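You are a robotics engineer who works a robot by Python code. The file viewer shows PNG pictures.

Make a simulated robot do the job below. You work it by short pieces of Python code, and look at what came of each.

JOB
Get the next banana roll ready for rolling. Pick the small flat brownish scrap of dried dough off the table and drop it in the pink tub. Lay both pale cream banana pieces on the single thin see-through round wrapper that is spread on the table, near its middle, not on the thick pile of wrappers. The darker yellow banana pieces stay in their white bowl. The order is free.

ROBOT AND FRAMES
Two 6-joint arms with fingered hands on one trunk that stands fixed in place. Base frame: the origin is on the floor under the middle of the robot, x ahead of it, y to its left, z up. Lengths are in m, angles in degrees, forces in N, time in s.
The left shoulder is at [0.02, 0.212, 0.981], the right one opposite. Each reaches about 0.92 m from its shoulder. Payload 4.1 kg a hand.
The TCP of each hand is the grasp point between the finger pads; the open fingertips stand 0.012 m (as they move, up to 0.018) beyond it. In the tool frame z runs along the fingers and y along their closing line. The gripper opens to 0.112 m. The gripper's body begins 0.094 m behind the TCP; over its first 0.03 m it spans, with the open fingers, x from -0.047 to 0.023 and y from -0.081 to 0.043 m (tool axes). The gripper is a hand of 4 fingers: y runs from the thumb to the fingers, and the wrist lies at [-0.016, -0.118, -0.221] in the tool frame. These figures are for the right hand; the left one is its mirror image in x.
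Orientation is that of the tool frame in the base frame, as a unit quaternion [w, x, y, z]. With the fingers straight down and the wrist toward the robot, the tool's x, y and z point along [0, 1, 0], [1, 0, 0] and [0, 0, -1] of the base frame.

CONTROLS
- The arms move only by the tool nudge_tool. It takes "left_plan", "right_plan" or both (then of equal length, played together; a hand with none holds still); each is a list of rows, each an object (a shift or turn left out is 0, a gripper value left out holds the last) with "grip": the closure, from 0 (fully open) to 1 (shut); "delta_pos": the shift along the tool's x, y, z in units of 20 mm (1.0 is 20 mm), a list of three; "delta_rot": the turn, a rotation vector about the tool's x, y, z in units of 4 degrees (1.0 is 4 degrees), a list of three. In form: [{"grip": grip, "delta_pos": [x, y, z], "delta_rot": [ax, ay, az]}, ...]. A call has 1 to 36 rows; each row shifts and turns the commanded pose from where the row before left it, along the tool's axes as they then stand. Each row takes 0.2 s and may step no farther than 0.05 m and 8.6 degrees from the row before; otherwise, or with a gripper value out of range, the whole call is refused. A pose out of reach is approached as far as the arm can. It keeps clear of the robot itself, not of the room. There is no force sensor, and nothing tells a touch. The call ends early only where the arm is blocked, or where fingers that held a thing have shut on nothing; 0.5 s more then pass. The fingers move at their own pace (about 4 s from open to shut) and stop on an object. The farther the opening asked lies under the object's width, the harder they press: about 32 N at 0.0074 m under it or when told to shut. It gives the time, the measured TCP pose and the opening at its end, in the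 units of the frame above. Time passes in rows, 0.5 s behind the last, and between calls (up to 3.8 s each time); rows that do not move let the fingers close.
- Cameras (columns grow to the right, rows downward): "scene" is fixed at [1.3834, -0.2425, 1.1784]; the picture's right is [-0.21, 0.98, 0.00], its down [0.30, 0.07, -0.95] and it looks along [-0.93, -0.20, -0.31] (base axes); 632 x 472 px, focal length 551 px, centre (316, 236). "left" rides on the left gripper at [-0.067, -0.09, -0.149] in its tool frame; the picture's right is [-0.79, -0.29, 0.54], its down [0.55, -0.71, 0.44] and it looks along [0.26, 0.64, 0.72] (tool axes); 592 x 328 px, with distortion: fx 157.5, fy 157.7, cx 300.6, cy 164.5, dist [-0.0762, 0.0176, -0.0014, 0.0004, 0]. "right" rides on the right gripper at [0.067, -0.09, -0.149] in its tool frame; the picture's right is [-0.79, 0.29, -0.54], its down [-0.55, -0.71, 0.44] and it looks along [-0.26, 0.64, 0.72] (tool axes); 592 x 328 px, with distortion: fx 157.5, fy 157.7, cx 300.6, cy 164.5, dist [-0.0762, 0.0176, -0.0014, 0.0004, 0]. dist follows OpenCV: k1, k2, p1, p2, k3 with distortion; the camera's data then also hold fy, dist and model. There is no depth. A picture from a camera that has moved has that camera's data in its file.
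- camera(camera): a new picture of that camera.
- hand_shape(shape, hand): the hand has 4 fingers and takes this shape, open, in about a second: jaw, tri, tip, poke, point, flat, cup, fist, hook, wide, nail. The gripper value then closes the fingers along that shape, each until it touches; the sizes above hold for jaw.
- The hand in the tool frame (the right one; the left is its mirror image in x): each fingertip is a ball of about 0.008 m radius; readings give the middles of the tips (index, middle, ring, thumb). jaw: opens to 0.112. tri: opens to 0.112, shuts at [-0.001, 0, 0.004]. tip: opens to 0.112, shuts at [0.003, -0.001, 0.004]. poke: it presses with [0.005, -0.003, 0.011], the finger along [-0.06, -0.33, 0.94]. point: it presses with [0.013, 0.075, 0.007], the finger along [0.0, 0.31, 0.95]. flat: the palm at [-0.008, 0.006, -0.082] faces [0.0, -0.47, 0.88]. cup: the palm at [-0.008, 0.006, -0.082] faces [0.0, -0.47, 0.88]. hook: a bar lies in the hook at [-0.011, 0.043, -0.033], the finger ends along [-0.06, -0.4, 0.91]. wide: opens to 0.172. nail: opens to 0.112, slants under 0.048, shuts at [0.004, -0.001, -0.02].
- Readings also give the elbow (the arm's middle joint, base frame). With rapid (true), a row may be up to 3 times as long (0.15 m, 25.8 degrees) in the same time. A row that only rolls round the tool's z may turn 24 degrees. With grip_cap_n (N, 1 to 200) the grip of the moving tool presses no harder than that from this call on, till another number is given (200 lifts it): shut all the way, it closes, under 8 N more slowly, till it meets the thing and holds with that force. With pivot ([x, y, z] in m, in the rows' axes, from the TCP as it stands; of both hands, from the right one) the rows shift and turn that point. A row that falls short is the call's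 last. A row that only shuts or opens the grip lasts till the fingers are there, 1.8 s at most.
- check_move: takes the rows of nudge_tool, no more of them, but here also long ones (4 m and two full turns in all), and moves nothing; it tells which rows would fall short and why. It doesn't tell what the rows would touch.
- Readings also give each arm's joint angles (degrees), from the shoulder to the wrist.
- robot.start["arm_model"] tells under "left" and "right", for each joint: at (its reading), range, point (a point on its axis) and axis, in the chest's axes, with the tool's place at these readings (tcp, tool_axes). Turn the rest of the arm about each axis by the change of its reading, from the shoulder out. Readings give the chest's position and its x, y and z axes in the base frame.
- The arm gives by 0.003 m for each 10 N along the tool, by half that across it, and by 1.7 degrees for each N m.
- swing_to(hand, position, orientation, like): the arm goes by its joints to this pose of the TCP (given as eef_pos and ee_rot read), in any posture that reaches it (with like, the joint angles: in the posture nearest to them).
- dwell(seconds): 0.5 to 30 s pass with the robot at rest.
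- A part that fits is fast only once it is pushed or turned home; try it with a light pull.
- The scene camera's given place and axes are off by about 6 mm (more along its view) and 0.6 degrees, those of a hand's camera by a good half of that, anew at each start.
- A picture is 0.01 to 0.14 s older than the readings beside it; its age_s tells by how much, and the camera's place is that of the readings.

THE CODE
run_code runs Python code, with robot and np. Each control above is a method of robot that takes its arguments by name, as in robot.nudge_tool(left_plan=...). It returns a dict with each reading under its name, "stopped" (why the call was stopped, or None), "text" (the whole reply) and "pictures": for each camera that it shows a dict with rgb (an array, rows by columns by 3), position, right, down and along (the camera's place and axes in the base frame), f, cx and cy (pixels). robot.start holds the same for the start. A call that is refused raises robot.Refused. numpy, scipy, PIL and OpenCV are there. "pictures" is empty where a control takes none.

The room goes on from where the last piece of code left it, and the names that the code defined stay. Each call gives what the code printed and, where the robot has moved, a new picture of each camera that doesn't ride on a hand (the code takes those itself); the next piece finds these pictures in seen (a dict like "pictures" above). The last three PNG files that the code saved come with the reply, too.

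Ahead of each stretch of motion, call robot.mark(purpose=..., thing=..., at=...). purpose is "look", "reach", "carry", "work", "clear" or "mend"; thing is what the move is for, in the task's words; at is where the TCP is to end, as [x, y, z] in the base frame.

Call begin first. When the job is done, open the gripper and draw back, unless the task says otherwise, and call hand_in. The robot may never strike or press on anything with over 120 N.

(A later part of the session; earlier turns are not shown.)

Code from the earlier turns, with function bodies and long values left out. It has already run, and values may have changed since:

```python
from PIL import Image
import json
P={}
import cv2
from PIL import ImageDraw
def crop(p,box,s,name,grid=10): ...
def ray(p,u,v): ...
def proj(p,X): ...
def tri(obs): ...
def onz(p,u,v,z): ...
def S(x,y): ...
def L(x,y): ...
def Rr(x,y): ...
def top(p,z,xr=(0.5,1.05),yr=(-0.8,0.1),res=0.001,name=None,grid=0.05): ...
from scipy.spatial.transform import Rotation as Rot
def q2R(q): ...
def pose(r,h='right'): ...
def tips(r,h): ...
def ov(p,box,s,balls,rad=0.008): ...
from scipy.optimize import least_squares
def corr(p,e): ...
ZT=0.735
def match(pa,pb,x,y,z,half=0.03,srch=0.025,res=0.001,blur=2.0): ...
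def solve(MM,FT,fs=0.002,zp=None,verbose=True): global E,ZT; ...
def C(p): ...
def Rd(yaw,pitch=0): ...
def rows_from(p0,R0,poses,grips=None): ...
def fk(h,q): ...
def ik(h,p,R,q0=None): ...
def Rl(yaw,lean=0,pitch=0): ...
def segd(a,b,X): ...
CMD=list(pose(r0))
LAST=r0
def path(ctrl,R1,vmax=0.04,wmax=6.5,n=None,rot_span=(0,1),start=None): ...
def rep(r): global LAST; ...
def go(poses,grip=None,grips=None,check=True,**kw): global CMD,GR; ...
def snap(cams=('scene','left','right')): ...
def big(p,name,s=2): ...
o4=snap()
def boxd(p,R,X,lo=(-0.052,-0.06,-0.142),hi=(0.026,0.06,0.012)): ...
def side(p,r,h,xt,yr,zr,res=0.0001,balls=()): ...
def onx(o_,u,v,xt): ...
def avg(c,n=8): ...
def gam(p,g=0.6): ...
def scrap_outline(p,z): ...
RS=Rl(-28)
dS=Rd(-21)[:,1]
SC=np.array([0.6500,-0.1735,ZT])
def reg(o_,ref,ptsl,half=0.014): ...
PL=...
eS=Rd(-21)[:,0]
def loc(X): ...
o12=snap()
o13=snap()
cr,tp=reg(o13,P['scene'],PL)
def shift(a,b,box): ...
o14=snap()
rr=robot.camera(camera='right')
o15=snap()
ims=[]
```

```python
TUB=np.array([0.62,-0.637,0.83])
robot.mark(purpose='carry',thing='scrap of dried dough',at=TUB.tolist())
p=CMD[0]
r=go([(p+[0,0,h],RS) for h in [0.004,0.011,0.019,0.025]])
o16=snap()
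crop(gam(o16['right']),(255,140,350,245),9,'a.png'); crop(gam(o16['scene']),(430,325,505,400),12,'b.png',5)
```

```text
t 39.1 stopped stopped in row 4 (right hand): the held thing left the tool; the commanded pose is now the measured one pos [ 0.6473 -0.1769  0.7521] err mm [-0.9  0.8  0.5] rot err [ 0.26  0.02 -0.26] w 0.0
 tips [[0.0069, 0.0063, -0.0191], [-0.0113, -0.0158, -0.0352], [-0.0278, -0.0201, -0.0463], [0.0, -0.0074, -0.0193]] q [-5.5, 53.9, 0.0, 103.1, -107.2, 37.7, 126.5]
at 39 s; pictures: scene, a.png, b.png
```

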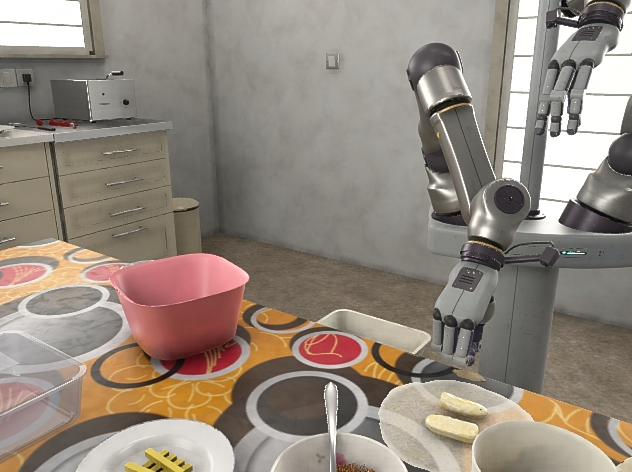

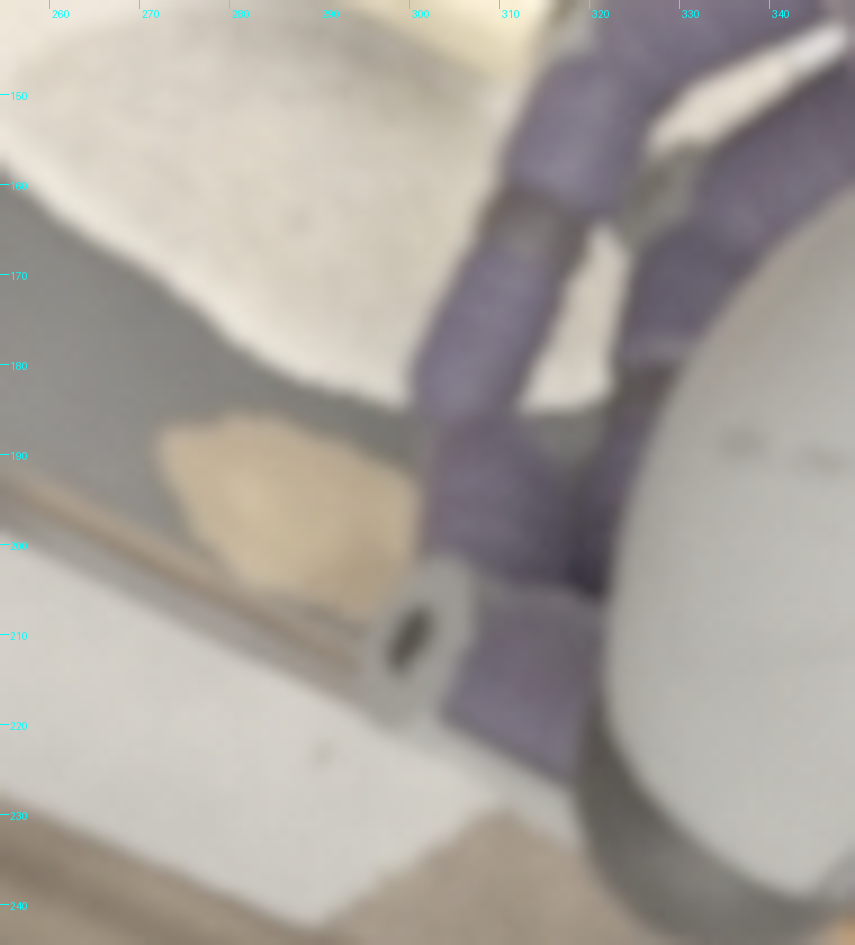

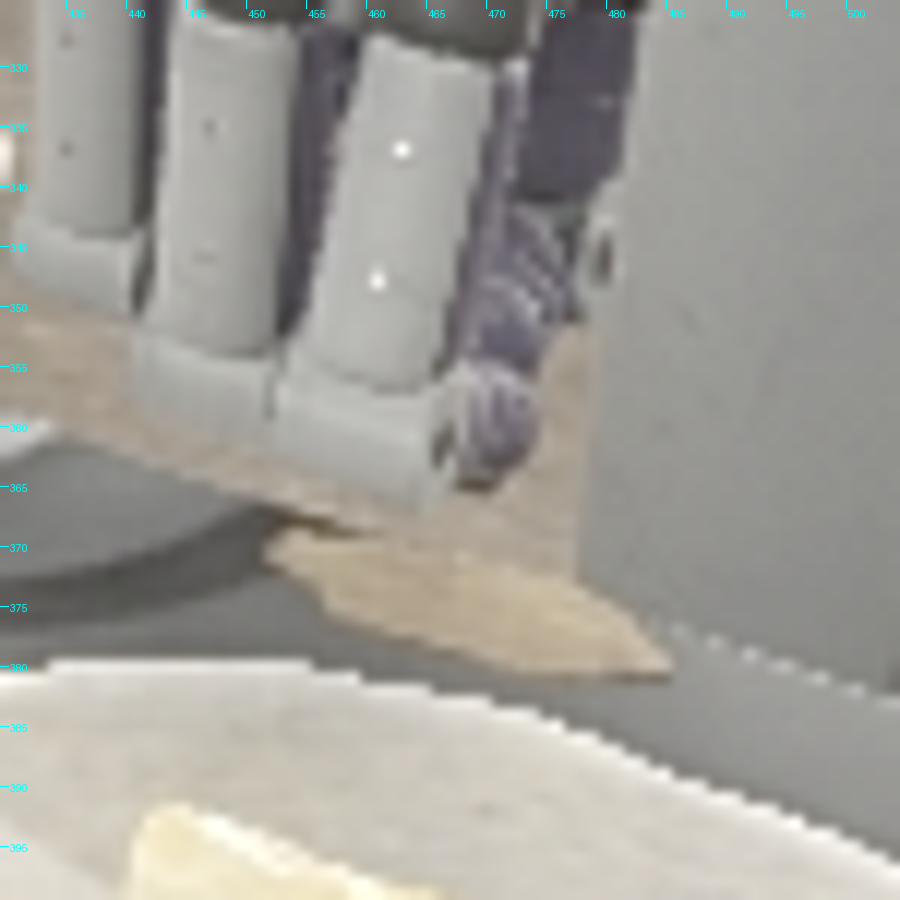

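```python
CMD=list(pose(LAST))
cr4,_=reg(o4,P['scene'],PL)
def ltop(c,z,name=None,h=(0.045,0.035),res=0.00014,polys=()):
    es=np.arange(h[0],-h[0],-res); ds=np.arange(h[1],-h[1],-res); Eg,Dg=np.meshgrid(es,ds)
    W=np.array([SC[0],SC[1],z])+np.outer(Eg.ravel(),eS)+np.outer(Dg.ravel(),dS)
    uv=proj(c,W).reshape(Eg.shape+(2,)).astype(np.float32)
    im=cv2.remap(c['rgb'],uv[...,0],uv[...,1],cv2.INTER_CUBIC)
    if name is None: return im,es,ds
    I=Image.fromarray((255*(im/255.)**0.7).astype(np.uint8)); d=ImageDraw.Draw(I)
    f=lambda e,dd:((h[0]-e)/res,(h[1]-dd)/res)
    for e in range(-40,41,10):
        d.text((f(e/1000,0)[0],2),str(e),fill=(0,255,255))
        for dd in range(-30,31,10):
            x,y=f(e/1000,dd/1000); d.line([x-2,y,x+2,y],fill=(0,255,255)); d.line([x,y-2,x,y+2],fill=(0,255,255)); d.text((2,y),str(dd),fill=(0,255,255))
    for pl in polys: d.line([f(*q) for q in list(pl)+[pl[0]]],fill=(0,255,0))
    d.text((30,20),name,fill=(255,0,0))
    return np.array(I)
im,es,ds=ltop(cr4,ZT+0.001); im=im.astype(int)
m=((im[...,0]-im[...,2]>28)&(im[...,0]>105)&(im[...,2]<135)).astype(np.uint8); m[ds<-0.0125]=0; m[ds>0.0135]=0
m=cv2.morphologyEx(m,cv2.MORPH_OPEN,np.ones((5,5),np.uint8))
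c=max(cv2.findContours(m,cv2.RETR_EXTERNAL,cv2.CHAIN_APPROX_NONE)[0],key=cv2.contourArea); c=cv2.approxPolyDP(c,2,True); M=cv2.moments(c)
POLY=np.stack([es[c[:,0,0]],ds[c[:,0,1]]],1); COM=np.array([es[int(M['m10']/M['m00'])],ds[int(M['m01']/M['m00'])]]); print((POLY*1000).round(1).tolist(),COM)
cr14,tp14=reg(o14,P['scene'],PL[:5]+PL[6:]); cr16,tp16=reg(o16,P['scene'],PL[:5]+PL[6:])
A=[ltop(c_,ZT+0.001,n,polys=[POLY]) for c_,n in [(cr4,'before'),(C(P['scene']),'before'),(cr14,'pinch'),(C(o14['scene']),'pinch'),(cr16,'after'),(C(o16['scene']),'after')]]
Image.fromarray(np.vstack([np.hstack(A[i:i+2]) for i in (0,2,4)])).save('a.png')
print('palm',shift(o13['scene'],o14['scene'],(440,305,480,336)))
```

```text
[((0.69, -0.12), [0.5, 1.4]), ((0.73, -0.05), [0.3, 1.9]), ((0.68, -0.125), [0.2, 1.0]), ((0.72, -0.07), [0.3, 1.6]), ((0.7, -0.125), [0.6, 1.3]), ((0.668, -0.155), [1.0, 1.8]), ((0.75, -0.03), [0.4, 2.1]), ((0.64, -0.35), [0.9, 0.4])]
reg [-0.6 -1.7 -0.5] [ 0.01 -0.   -0.13] true pos [ 0.7421 -0.1855  0.758 ]
[[24.7, 0.1], [18.1, -6.9], [9.6, -11.1], [1.6, -10.4], [-6.4, -10.8], [-14.2, -9.4], [-23.3, -6.2], [-24.2, -5.2], [-24.0, -3.8], [-25.0, -1.7], [-25.0, -0.8], [-23.5, 0.8], [-17.6, 4.8], [-16.6, 7.0], [-14.6, 9.4], [-7.5, 11.1], [-3.0, 10.8], [1.5, 11.3], [4.5, 10.5], [7.8, 11.1], [11.3, 10.8], [15.9, 9.0], [18.5, 6.4], [23.6, 4.5], [24.8, 3.2]] [ 6.00000000e-05 -3.05311332e-16]
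[((0.69, -0.12), [-0.3, 0.5]), ((0.73, -0.05), [-0.9, 0.8]), ((0.68, -0.125), [-0.8, 0.3]), ((0.72, -0.07), [-0.8, 0.6]), ((0.7, -0.125), [-0.1, 0.4]), ((0.75, -0.03), [-1.1, 0.9])]
reg [ 0.4 -0.4 -0.1] [ 0.05 -0.02 -0.16] true pos [ 0.6473 -0.1793  0.7282]
[((0.69, -0.12), [0.8, 0.6]), ((0.73, -0.05), [0.7, 0.7]), ((0.68, -0.125), [0.6, 0.4]), ((0.72, -0.07), [0.7, 0.5]), ((0.7, -0.125), [1.2, 0.5]), ((0.75, -0.03), [0.7, 0.8])]
reg [-0.6 -0.6 -0.3] [ 0.    0.01 -0.04] true pos [ 0.6467 -0.1775  0.7518]
palm (array([-0.15,  0.37]), 0.987)
at 39 s; pictures: a.png
```

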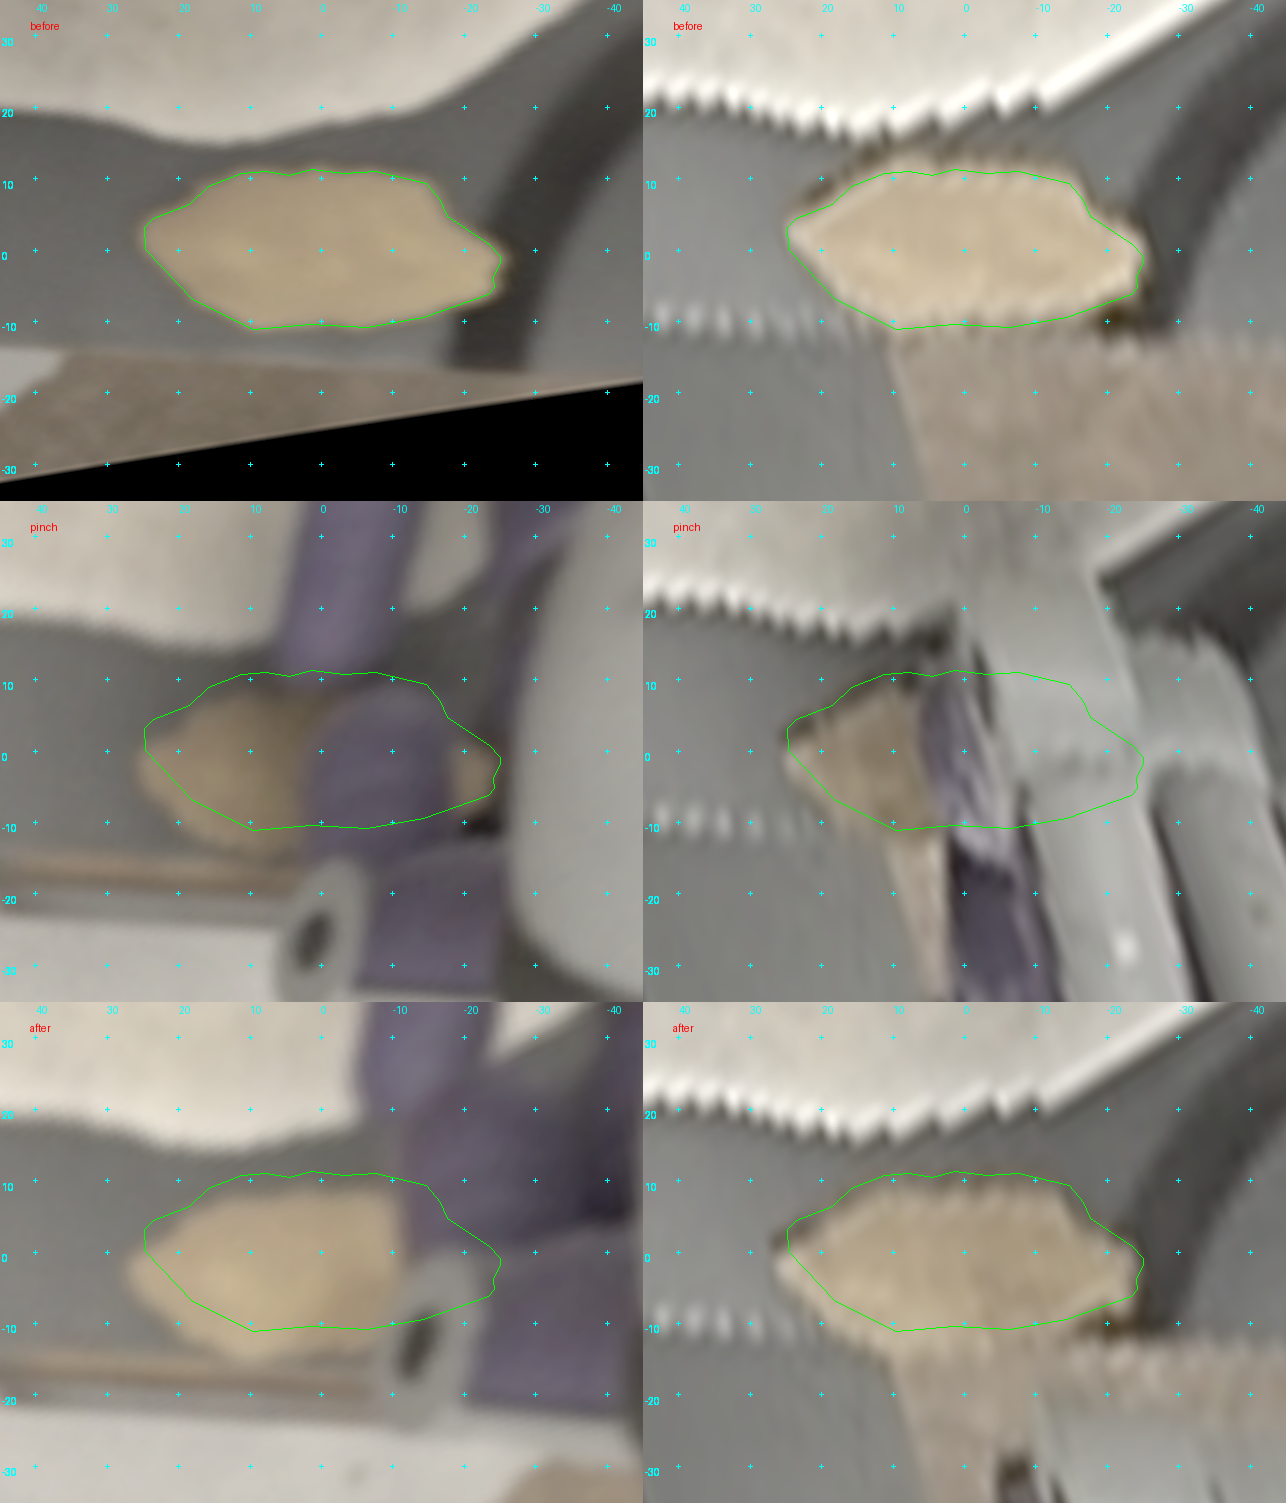

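```python
q=np.array(LAST['right_joint angles'])
def ikfree(p,R,q0):
    def f(q):
        a,B,_=fk('right',q); return np.r_[a-p,0.3*Rot.from_matrix(B.T@R).as_rotvec(),q[2]*1e-3]
    s=least_squares(f,q0); return s.x,np.linalg.norm(s.fun)
for yaw in [-23.5,-35]:
  q=np.array(LAST['right_joint angles'])
  for pit in [0,10,20,30,35,40,45,50,55,60,70]:
    q,e=ikfree(np.array([0.635,-0.167,0.738]),Rl(yaw,0,pit),q); pts_=fk('right',q)[2]
    print(yaw,pit,q.round(0),round(e,4),pts_[3:].round(3).tolist(),Rl(yaw,0,pit)[:,2].round(2))
# tray below
print('tray corner',tri([(C(P['scene']),430,337),(C(P['left']),449,191),(C(P['right']),163,266)]))
print('tray corner',tri([(C(P['scene']),343,310),(C(P['left']),520,145),(C(P['right']),235,286)]))
```

```text
-23.5 0 [  -4.   54.    0.  106. -116.   37.  131.] 0.0 [[0.342, -0.254, 1.165], [0.406, -0.224, 1.099], [0.52, -0.135, 0.959], [0.559, -0.152, 0.903]] [ 0.  0. -1.]
-23.5 10 [ -6.  55.   0.  98. -88.  31. 105.] 0.0 [[0.344, -0.242, 1.164], [0.417, -0.212, 1.107], [0.557, -0.151, 0.976], [0.586, -0.164, 0.914]] [-0.16  0.07 -0.98]
-23.5 20 [ -8.  59.   0.  84. -53.  36.  72.] 0.0 [[0.354, -0.223, 1.148], [0.437, -0.195, 1.106], [0.596, -0.168, 0.986], [0.615, -0.176, 0.919]] [-0.31  0.14 -0.94]
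-23.5 30 [ -8.  65.   0.  64. -31.  51.  49.] 0.0 [[0.37, -0.21, 1.112], [0.462, -0.189, 1.089], [0.636, -0.185, 0.989], [0.644, -0.189, 0.919]] [-0.46  0.2  -0.87]
-23.5 35 [ -7.  70.  -0.  52. -24.  61.  42.] 0.0 [[0.379, -0.204, 1.084], [0.474, -0.187, 1.073], [0.656, -0.194, 0.987], [0.658, -0.195, 0.917]] [-0.53  0.23 -0.82]
-23.5 40 [ -6.  77.  -0.  34. -19.  75.  36.] 0.0 [[0.389, -0.192, 1.039], [0.485, -0.183, 1.044], [0.676, -0.203, 0.983], [0.672, -0.201, 0.914]] [-0.59  0.26 -0.77]
-23.5 45 [ -5.  85.   0.  16. -16.  87.  32.] 0.0098 [[0.392, -0.18, 0.991], [0.487, -0.178, 1.012], [0.683, -0.211, 0.979], [0.675, -0.207, 0.91]] [-0.65  0.28 -0.71]
-23.5 50 [ -4.  85.   0.  16. -14.  90.  31.] 0.025 [[0.393, -0.184, 0.989], [0.488, -0.184, 1.01], [0.682, -0.219, 0.975], [0.671, -0.213, 0.906]] [-0.7   0.31 -0.64]
-23.5 55 [ -4.  85.   0.  15. -12.  92.  31.] 0.0401 [[0.393, -0.188, 0.986], [0.488, -0.189, 1.007], [0.682, -0.227, 0.97], [0.667, -0.219, 0.902]] [-0.75  0.33 -0.57]
-23.5 60 [ -3.  85.  -0.  15. -10.  95.  31.] 0.0549 [[0.393, -0.192, 0.983], [0.488, -0.194, 1.003], [0.681, -0.235, 0.964], [0.663, -0.224, 0.897]] [-0.79  0.35 -0.5 ]
-23.5 70 [ -1.  86.  -0.  14.  -5. 101.  31.] 0.084 [[0.394, -0.2, 0.975], [0.489, -0.205, 0.995], [0.679, -0.249, 0.95], [0.655, -0.234, 0.886]] [-0.86  0.37 -0.34]
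-35 0 [  -8.   56.    0.  104. -104.   43.  134.] 0.0 [[0.346, -0.23, 1.163], [0.41, -0.197, 1.098], [0.529, -0.113, 0.959], [0.563, -0.137, 0.903]] [ 0.  0. -1.]
-35 10 [ -8.  57.  -0.  96. -82.  37. 112.] 0.0 [[0.347, -0.227, 1.161], [0.42, -0.195, 1.105], [0.562, -0.136, 0.976], [0.588, -0.154, 0.914]] [-0.14  0.1  -0.98]
-35 20 [ -9.  59.   0.  83. -54.  40.  84.] 0.0 [[0.355, -0.218, 1.147], [0.437, -0.19, 1.105], [0.597, -0.16, 0.986], [0.613, -0.172, 0.919]] [-0.28  0.2  -0.94]
-35 30 [ -8.  65.  -0.  66. -32.  51.  62.] 0.0 [[0.369, -0.212, 1.116], [0.46, -0.19, 1.092], [0.632, -0.185, 0.989], [0.639, -0.19, 0.919]] [-0.41  0.29 -0.87]
-35 35 [ -7.  68.   0.  55. -25.  60.  55.] 0.0 [[0.377, -0.209, 1.093], [0.471, -0.192, 1.078], [0.65, -0.198, 0.987], [0.652, -0.199, 0.917]] [-0.47  0.33 -0.82]
-35 40 [ -5.  73.   0.  42. -19.  70.  48.] 0.0 [[0.385, -0.203, 1.059], [0.482, -0.193, 1.057], [0.668, -0.21, 0.983], [0.665, -0.208, 0.914]] [-0.53  0.37 -0.77]
-35 45 [ -4.  84.   0.  16. -15.  87.  42.] 0.0023 [[0.393, -0.186, 0.991], [0.488, -0.186, 1.012], [0.682, -0.222, 0.978], [0.675, -0.217, 0.909]] [-0.58  0.41 -0.71]
-35 50 [ -3.  84.   0.  16. -12.  90.  41.] 0.0161 [[0.393, -0.192, 0.988], [0.488, -0.194, 1.009], [0.681, -0.234, 0.973], [0.671, -0.225, 0.905]] [-0.63  0.44 -0.64]
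-35 55 [-2. 85.  0. 15. -9. 92. 41.] 0.0298 [[0.394, -0.198, 0.985], [0.488, -0.201, 1.006], [0.68, -0.245, 0.967], [0.667, -0.232, 0.9]] [-0.67  0.47 -0.57]
-35 60 [-1. 85.  0. 14. -6. 95. 40.] 0.0433 [[0.394, -0.203, 0.981], [0.488, -0.209, 1.002], [0.679, -0.255, 0.96], [0.663, -0.24, 0.894]] [-0.71  0.5  -0.5 ]
-35 70 [  1.  86.  -0.  13.  -1. 100.  40.] 0.0698 [[0.394, -0.214, 0.972], [0.488, -0.223, 0.993], [0.676, -0.275, 0.944], [0.654, -0.252, 0.882]] [-0.77  0.54 -0.34]
tray corner (array([ 0.35057018, -0.27653466,  0.64051247]), [0.0514, 0.0043, 0.0487])
tray corner (array([ 0.26327695, -0.47098457,  0.65512665]), [0.0513, 0.0029, 0.0537])
at 39 s; pictures: none, as the robot has not moved
```

```python
for yaw in [-23.5,-35]:
  q=np.array(LAST['right_joint angles'])
  for pit in [0,10,20,30,35,40,45,50,55,60,70]:
    q,e=ikfree(np.array([0.635,-0.167,0.738]),Rl(yaw,0,-pit),q); pts_=fk('right',q)[2]
    print(yaw,pit,q.round(0),round(e,4),pts_[3:].round(3).tolist())
print('tray',tri([(C(P['left']),449,191),(C(P['right']),163,266)]),tri([(C(P['left']),520,145),(C(P['right']),235,286)]))
print('tray',tri([(C(P['left']),449,191),(C(P['right']),163,266)])[0],proj(C(P['scene']),tri([(C(P['left']),449,191),(C(P['right']),163,266)])[0]))
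for pit in [30,35,40,45,50]:
    print(pit,robot.check_move(right_plan=rows_from(*CMD,[(np.array([0.635,-0.167,0.738]),Rl(-23.5,0,-pit))]))['text'].split('\n')[0])
```

```text
-23.5 0 [  -4.   54.    0.  106. -116.   37.  131.] 0.0 [[0.342, -0.254, 1.165], [0.406, -0.224, 1.099], [0.52, -0.135, 0.959], [0.559, -0.152, 0.903]]
-23.5 10 [  -3.   55.   -0.  112. -133.   48.  147.] 0.0 [[0.346, -0.256, 1.158], [0.402, -0.225, 1.084], [0.486, -0.12, 0.935], [0.533, -0.141, 0.888]]
-23.5 20 [  -3.   58.   -0.  116. -142.   62.  156.] 0.0 [[0.355, -0.252, 1.141], [0.401, -0.221, 1.062], [0.457, -0.108, 0.906], [0.511, -0.131, 0.867]]
-23.5 30 [  -2.   63.   -0.  118. -148.   76.  161.] 0.0 [[0.367, -0.246, 1.115], [0.403, -0.214, 1.031], [0.433, -0.097, 0.871], [0.492, -0.123, 0.843]]
-23.5 35 [  -2.   65.   -0.  118. -150.   84.  163.] 0.0 [[0.373, -0.243, 1.099], [0.405, -0.211, 1.013], [0.423, -0.093, 0.851], [0.484, -0.12, 0.83]]
-23.5 40 [  -1.   68.   -0.  117. -153.   91.  164.] 0.0 [[0.379, -0.24, 1.081], [0.406, -0.208, 0.994], [0.415, -0.089, 0.832], [0.477, -0.117, 0.816]]
-23.5 45 [  -0.   71.   -0.  116. -155.   97.  165.] 0.0 [[0.384, -0.238, 1.061], [0.408, -0.206, 0.973], [0.408, -0.087, 0.811], [0.472, -0.114, 0.801]]
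-23.5 50 [   0.   75.   -0.  115. -157.  104.  165.] 0.0 [[0.388, -0.237, 1.04], [0.41, -0.204, 0.951], [0.403, -0.084, 0.79], [0.467, -0.112, 0.786]]
-23.5 55 [   2.   78.   -0.  113. -159.  110.  165.] 0.0 [[0.391, -0.236, 1.018], [0.411, -0.204, 0.928], [0.4, -0.083, 0.768], [0.464, -0.111, 0.771]]
-23.5 60 [   3.   81.   -0.  110. -162.  115.  165.] 0.0 [[0.393, -0.236, 0.995], [0.412, -0.204, 0.905], [0.398, -0.082, 0.746], [0.462, -0.11, 0.755]]
-23.5 70 [   5.   88.    0.  102. -168.  123.  162.] 0.0 [[0.392, -0.238, 0.95], [0.413, -0.207, 0.86], [0.401, -0.083, 0.703], [0.462, -0.11, 0.723]]
-35 0 [  -8.   56.    0.  104. -104.   43.  134.] 0.0 [[0.346, -0.23, 1.163], [0.41, -0.197, 1.098], [0.529, -0.113, 0.959], [0.563, -0.137, 0.903]]
-35 10 [  -8.   58.    0.  109. -118.   53.  148.] 0.0 [[0.351, -0.226, 1.155], [0.406, -0.191, 1.083], [0.499, -0.092, 0.935], [0.541, -0.121, 0.888]]
-35 20 [  -8.   61.    0.  112. -126.   65.  157.] 0.0 [[0.359, -0.216, 1.139], [0.405, -0.181, 1.061], [0.472, -0.073, 0.906], [0.521, -0.107, 0.867]]
-35 30 [  -9.   65.    0.  114. -131.   79.  163.] 0.0 [[0.369, -0.205, 1.114], [0.407, -0.169, 1.032], [0.451, -0.058, 0.871], [0.504, -0.095, 0.843]]
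-35 35 [  -8.   68.    0.  114. -133.   85.  165.] 0.0 [[0.375, -0.199, 1.099], [0.408, -0.163, 1.015], [0.442, -0.052, 0.851], [0.497, -0.09, 0.83]]
-35 40 [  -8.   71.   -0.  113. -135.   92.  166.] 0.0 [[0.38, -0.194, 1.082], [0.41, -0.159, 0.997], [0.435, -0.047, 0.832], [0.491, -0.086, 0.816]]
-35 45 [  -8.   74.    0.  112. -136.   98.  168.] 0.0 [[0.384, -0.19, 1.063], [0.411, -0.155, 0.977], [0.429, -0.043, 0.811], [0.486, -0.083, 0.801]]
-35 50 [  -7.   77.   -0.  110. -138.  104.  168.] 0.0 [[0.388, -0.187, 1.043], [0.412, -0.152, 0.956], [0.424, -0.04, 0.79], [0.482, -0.08, 0.786]]
-35 55 [  -6.   80.    0.  108. -140.  110.  169.] 0.0 [[0.391, -0.185, 1.022], [0.414, -0.15, 0.934], [0.421, -0.038, 0.768], [0.479, -0.078, 0.771]]
-35 60 [  -5.   83.   -0.  106. -142.  115.  168.] 0.0 [[0.392, -0.184, 1.0], [0.415, -0.15, 0.912], [0.42, -0.037, 0.746], [0.477, -0.077, 0.755]]
-35 70 [  -2.   89.   -0.   98. -148.  124.  166.] 0.0 [[0.392, -0.187, 0.954], [0.416, -0.154, 0.866], [0.422, -0.038, 0.703], [0.477, -0.077, 0.723]]
tray (array([ 0.34891714, -0.31633974,  0.54136711]), [0.0016, 0.0016]) (array([ 0.24396779, -0.55284169,  0.53361997]), [0.0003, 0.0003])
tray [ 0.34891714 -0.31633974  0.54136711] [[383.9624381  375.83186498]]
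30 every row is in reach
35 every row is in reach
40 every row is in reach
45 every row is in reach
50 every row is in reach
at 39 s; pictures: scene
```

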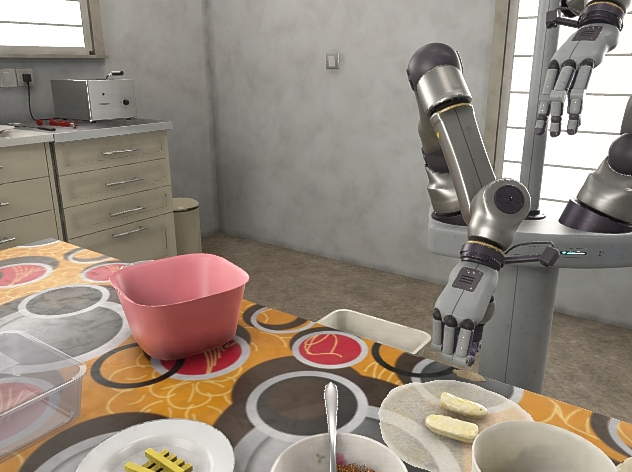

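```python
# table edge frame from the near-overhead view
e1=SC+0.040*eS-0.0138*dS; e2=SC-0.040*eS-0.0172*dS
tE=(e1-e2)/np.linalg.norm(e1-e2); nE=np.array([tE[1],-tE[0],0]); YAW=np.degrees(np.arctan2(nE[1],nE[0]))
SC2=SC+0.0017*eS-0.0028*dS
OE=SC2-nE*((SC2-e1)@nE); print('yaw',YAW,'scrap n',(SC2-OE)@nE,OE)
def Wd(t,n,h): return OE+(t*tE+n*nE+np.array([0,0,h]))/1000
def LE(X): return (np.array([(X-OE)@tE,(X-OE)@nE,X[2]-OE[2]])*1000).round(1)
RP=Rl(YAW,0,-55)
robot.mark(purpose='mend',thing='scrap of dried dough',at=Wd(1,0.9,-8.7).tolist())
PRE=Wd(1,0.5,-2.5)
print(robot.check_move(right_plan=rows_from(*CMD,[(Wd(-1,-8,28),Rl(-26,0,-12)),(PRE,RP),(Wd(1,-9,-12),RP),(Wd(1,-8,30),RP)]))['text'])
r=go(path([Wd(-1,-8,28)],Rl(-26,0,-12),n=3),grips=[0.95,0.9,0.85],grip_cap_n=20)
r=robot.hand_shape(shape='tri',hand='right'); GR=0.0; rep(r)
r=go(path([Wd(1,-2,18),PRE],RP,n=14),grips=[min(0.73,0.06*(i+1)) for i in range(14)])
o17=snap()
print([LE(x) for x in tips(LAST,'right')])
ov(gam(C(o17['right'])),(240,130,370,250),8,tips(LAST,'right')[[0,1,3]],rad=0.007).save('a.png'); ov(gam(C(o17['scene'])),(430,325,505,400),12,tips(LAST,'right')[[0,1,3]],rad=0.007).save('b.png'); crop(o17['left'],(300,130,400,230),9,'c.png')
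```

```text
yaw -23.433606100720077 scrap n 0.012616360989511233 [ 0.63641942 -0.16589213  0.74065245]
every row is in reach
right fingertips at the last pose, as now bent (base frame): [[0.622, -0.151, 0.787], [0.591, -0.157, 0.779], [0.574, -0.167, 0.781], [0.612, -0.153, 0.777]]
t 40.2 stopped None pos [ 0.6334 -0.1643  0.7697] err mm [ 4.7 -0.7  1. ] rot err [-0.01 -0.05 -0.13] w 0.0161
 tips [[0.0085, 0.0151, -0.0185], [-0.0113, -0.0158, -0.0352], [-0.0278, -0.0201, -0.0463], [0.0006, -0.0156, -0.0208]] q [-6.4, 52.4, 0.0, 113.9, -128.3, 50.7, 146.6]
t 41.1 stopped None pos [ 0.6334 -0.1643  0.7697] err mm [ 4.7 -0.7  1. ] rot err [ 0.15 -0.08 -0.13] w 0.1048
 tips [[0.0115, 0.0615, 0.0041], [-0.0117, 0.0601, 0.0053], [-0.0278, -0.0201, -0.0463], [0.0022, -0.0611, 0.0027]] q [-6.4, 52.3, 0.0, 113.9, -128.1, 50.6, 146.4]
t 44.4 stopped None pos [ 0.6368 -0.1662  0.7394] err mm [-0.5 -1.   1.2] rot err [-0.04  0.19 -0.25] w 0.0528
 tips [[0.0081, 0.023, 0.0042], [-0.0107, 0.0238, 0.0047], [-0.027, -0.0215, -0.0448], [-0.0003, -0.0471, 0.0027]] q [1.4, 77.5, 0.0, 112.4, -159.2, 108.9, 164.8]
[array([ 8.1, 17.1, 15.2]), array([-10.7,  18. ,  15.6]), array([-27.4, -48.4,   6.8]), array([ -0.6, -24.3, -41.4])]
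at 44 s; pictures: scene, a.png, b.png, c.png
```

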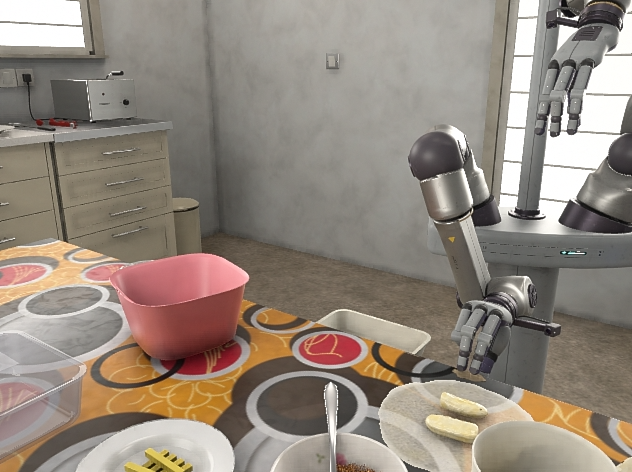

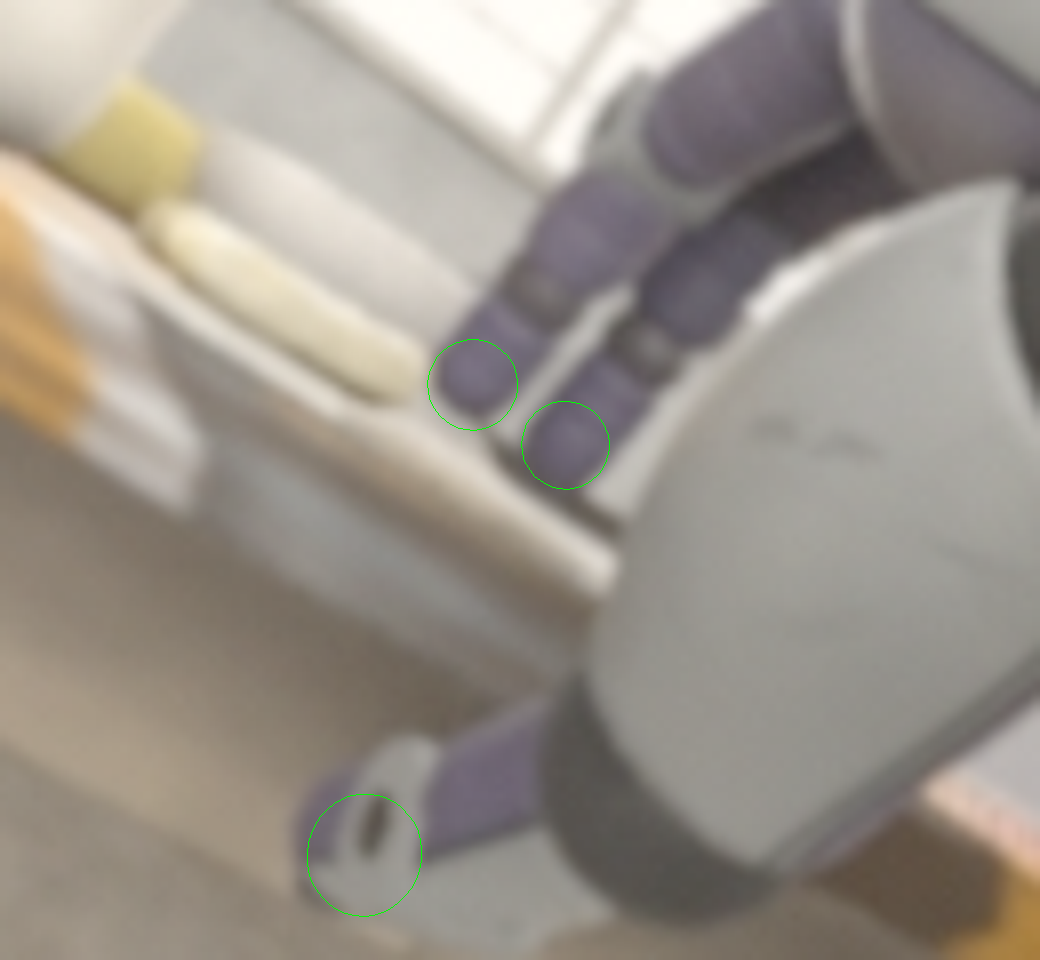

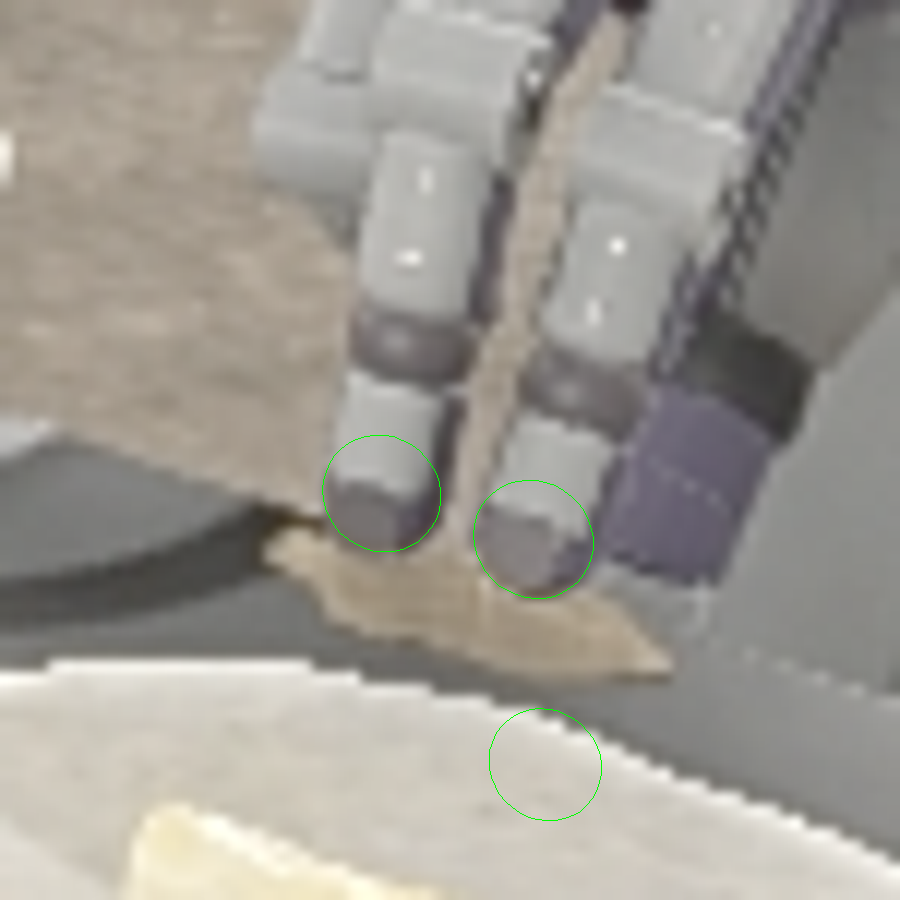

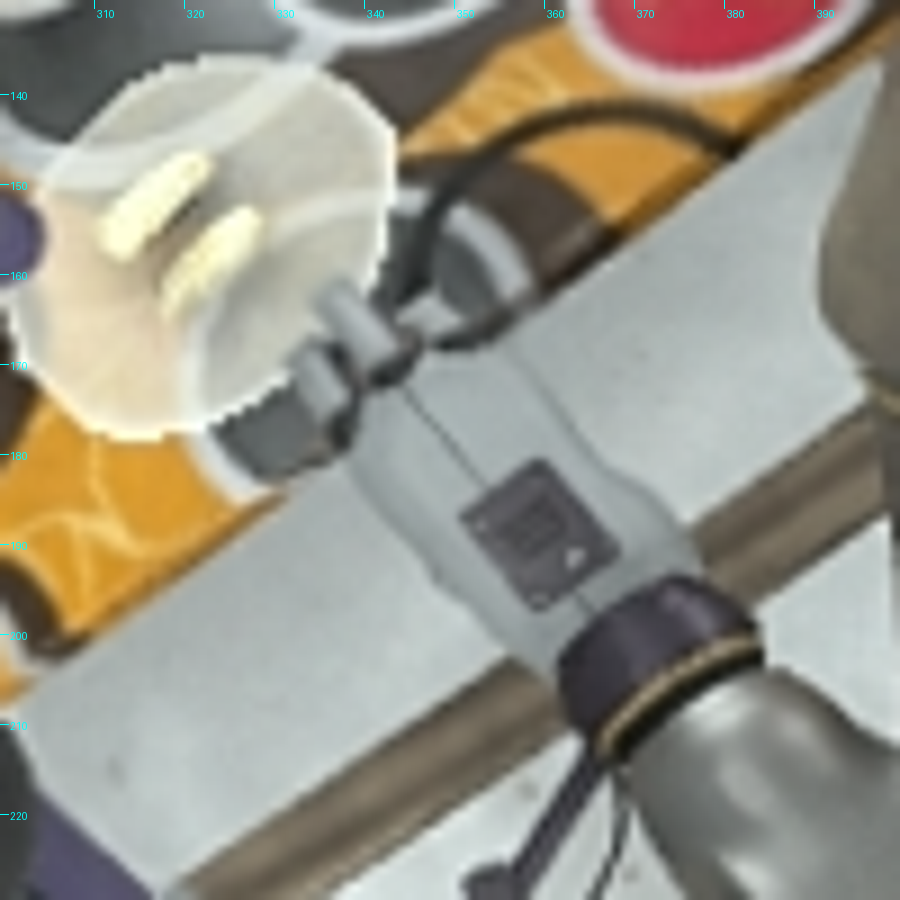

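```python
print(LAST['text'])
print(robot.check_move(right_plan=[{'delta_pos':[0,0,0]}])['text'])
print(tips(LAST,'right').round(3))
o18=snap()
ov(gam(C(o18['right'])),(240,130,370,250),8,tips(LAST,'right')[[0,1,3]],rad=0.007).save('a.png'); big(o18['right'],'b.png')
```

```text
time_s: 44.4
left_eef_pos: [0.461, -0.0469, 1.0902]
left_ee_rot: [0.0, 0.863, 0.505, 0.0]
left_grip_width: 0.1118
left_shape: jaw
left_fingertips: [[-0.0116, 0.0628, 0.0035], [0.0116, 0.0637, 0.0035], [0.034, 0.0647, -0.0002], [-0.0002, -0.0639, 0.0025]]
left_joint angles: [-46.3, 21.6, 0.0, 99.9, -35.2, 40.8, 34.8]
left_elbow: [0.1349, 0.2109, 1.3358]
right_eef_pos: [0.6368, -0.1662, 0.7394]
right_ee_rot: [0.386, 0.74, 0.489, 0.254]
right_grip_width: 0.0528
right_shape: tri
right_fingertips: [[0.0081, 0.023, 0.0042], [-0.0107, 0.0238, 0.0047], [-0.027, -0.0215, -0.0448], [-0.0003, -0.0471, 0.0027]]
right_joint angles: [1.4, 77.5, 0.0, 112.4, -159.2, 108.9, 164.8]
right_elbow: [0.3916, -0.2369, 1.0185]
right joints allow a turn about the tool's z of: [0.0, 0.0]
chest position: [-0.0004, -0.0002, 0.9789]
chest axes: [[1.0, 0.0, 0.0], [0.0, 1.0, 0.0001], [0.0, -0.0001, 1.0]]
every row is in reach
right fingertips at the last pose, as now bent (base frame): [[0.657, -0.165, 0.755], [0.648, -0.182, 0.756], [0.582, -0.17, 0.747], [0.624, -0.16, 0.712]]
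[[ 0.655 -0.165  0.756]
 [ 0.649 -0.183  0.756]
 [ 0.581 -0.172  0.747]
 [ 0.614 -0.157  0.699]]
at 45 s; pictures: scene, a.png, b.png
```

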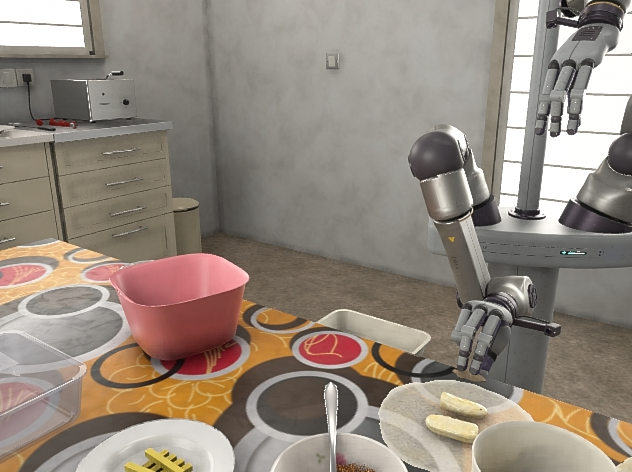

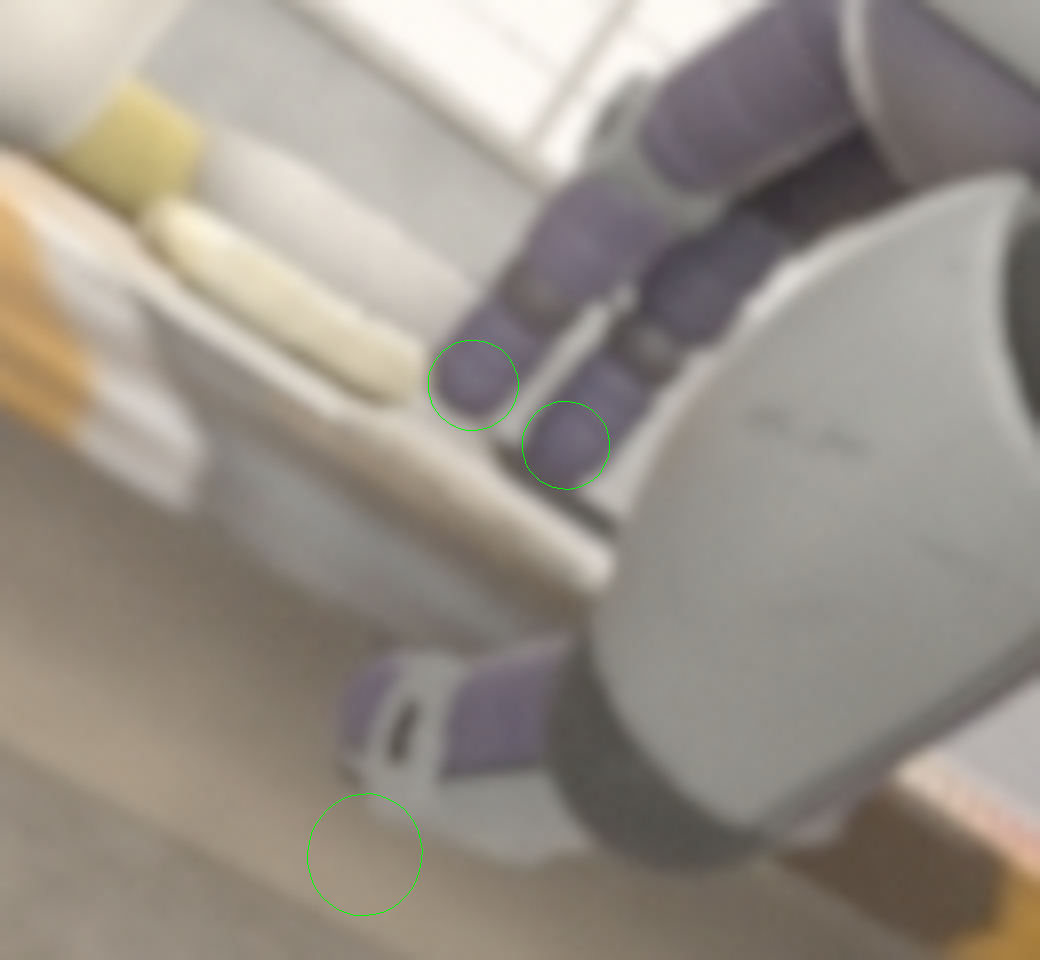

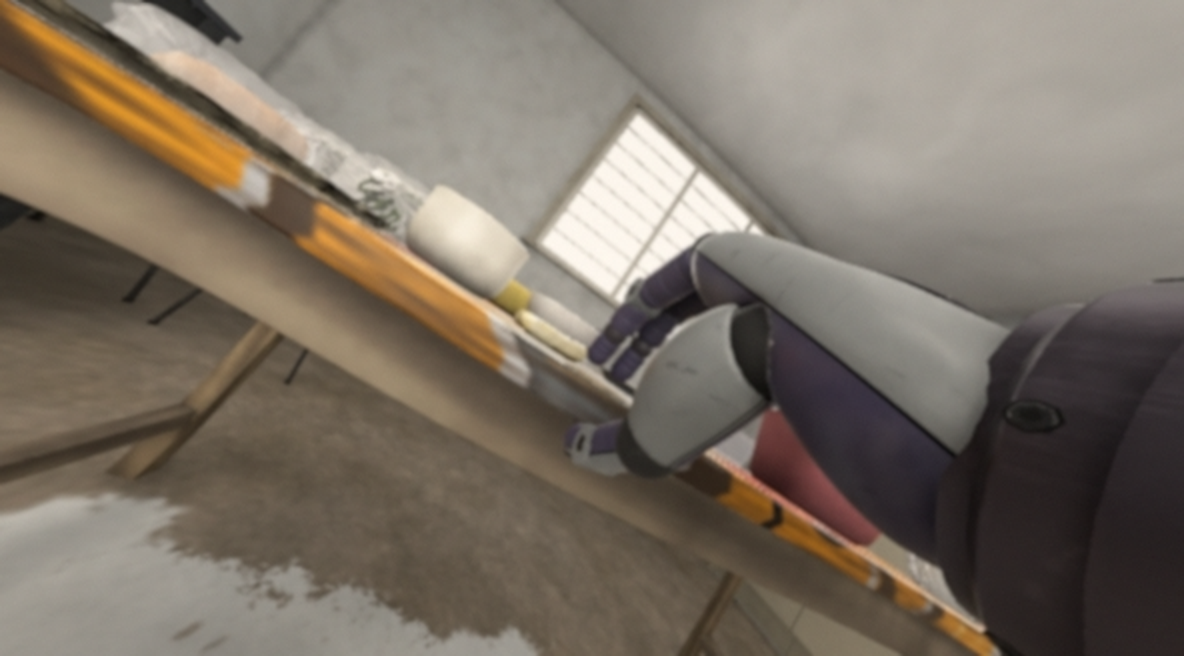

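```python
def ftips():
    t=robot.check_move(right_plan=[{'delta_pos':[0,0,0]}])['text']; return np.array(json.loads(t[t.index('[['):]))
def view(o_,name='a.png',lines=True):
    # hand camera, rectified on the vertical plane through the table edge
    c=C(o_['right']); ts=np.arange(45,-45,-0.1); hs=np.arange(35,-40,-0.1); T,H=np.meshgrid(ts,hs)
    W=OE+(np.outer(T.ravel(),tE)+np.outer(H.ravel(),[0,0,1]))/1000
    uv=proj(c,W).reshape(T.shape+(2,)).astype(np.float32)
    im=cv2.remap(c['rgb'],uv[...,0],uv[...,1],cv2.INTER_CUBIC); I=Image.fromarray((255*(im/255.)**0.75).astype(np.uint8)); d=ImageDraw.Draw(I)
    for h in range(-30,31,10): d.line([0,(35-h)*10,15,(35-h)*10],fill=(0,255,255)); d.text((18,(35-h)*10-5),str(h),fill=(0,255,255))
    crop(gam(o_['scene'],0.75),(432,330,507,405),10,name,5)
    Image.fromarray(np.hstack([np.array(I)[:750],np.array(Image.open(name))])).save(name)
view(o18,'a.png')
r=go(path([CMD[0]+[0,0,-0.0085]],RP,n=5))
o19=snap(); view(o19,'b.png')
print([LE(x) for x in tips(LAST,'right')]); print([LE(x) for x in ftips()])
print('palm shift',shift(o18['scene'],o19['scene'],(460,295,505,335)))
```

```text
t 46.1 stopped None pos [ 0.6382 -0.1646  0.7322] err mm [0.9 0.6 2.5] rot err [ 0.04  0.04 -0.15] w 0.0294
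 tips [[0.0081, 0.023, 0.0042], [-0.0117, 0.0242, 0.0054], [-0.0277, -0.0205, -0.0462], [0.0, -0.0241, 0.0033]] q [1.8, 78.9, 0.0, 111.2, -159.7, 109.2, 164.8]
[array([10.1, 17.7,  8. ]), array([-9.7, 19.5,  8.3]), array([-25.9, -48.4,   1.3]), array([  1.8, -10. , -30.1])]
[array([ 8.6, 17.6,  6.3]), array([-9.4, 18.9,  7.3]), array([-25.8, -49.2,  -0.7]), array([  0.7, -10.6, -30.7])]
palm shift (array([-0.11,  5.2 ]), 0.976)
at 46 s; pictures: scene, a.png, b.png
```

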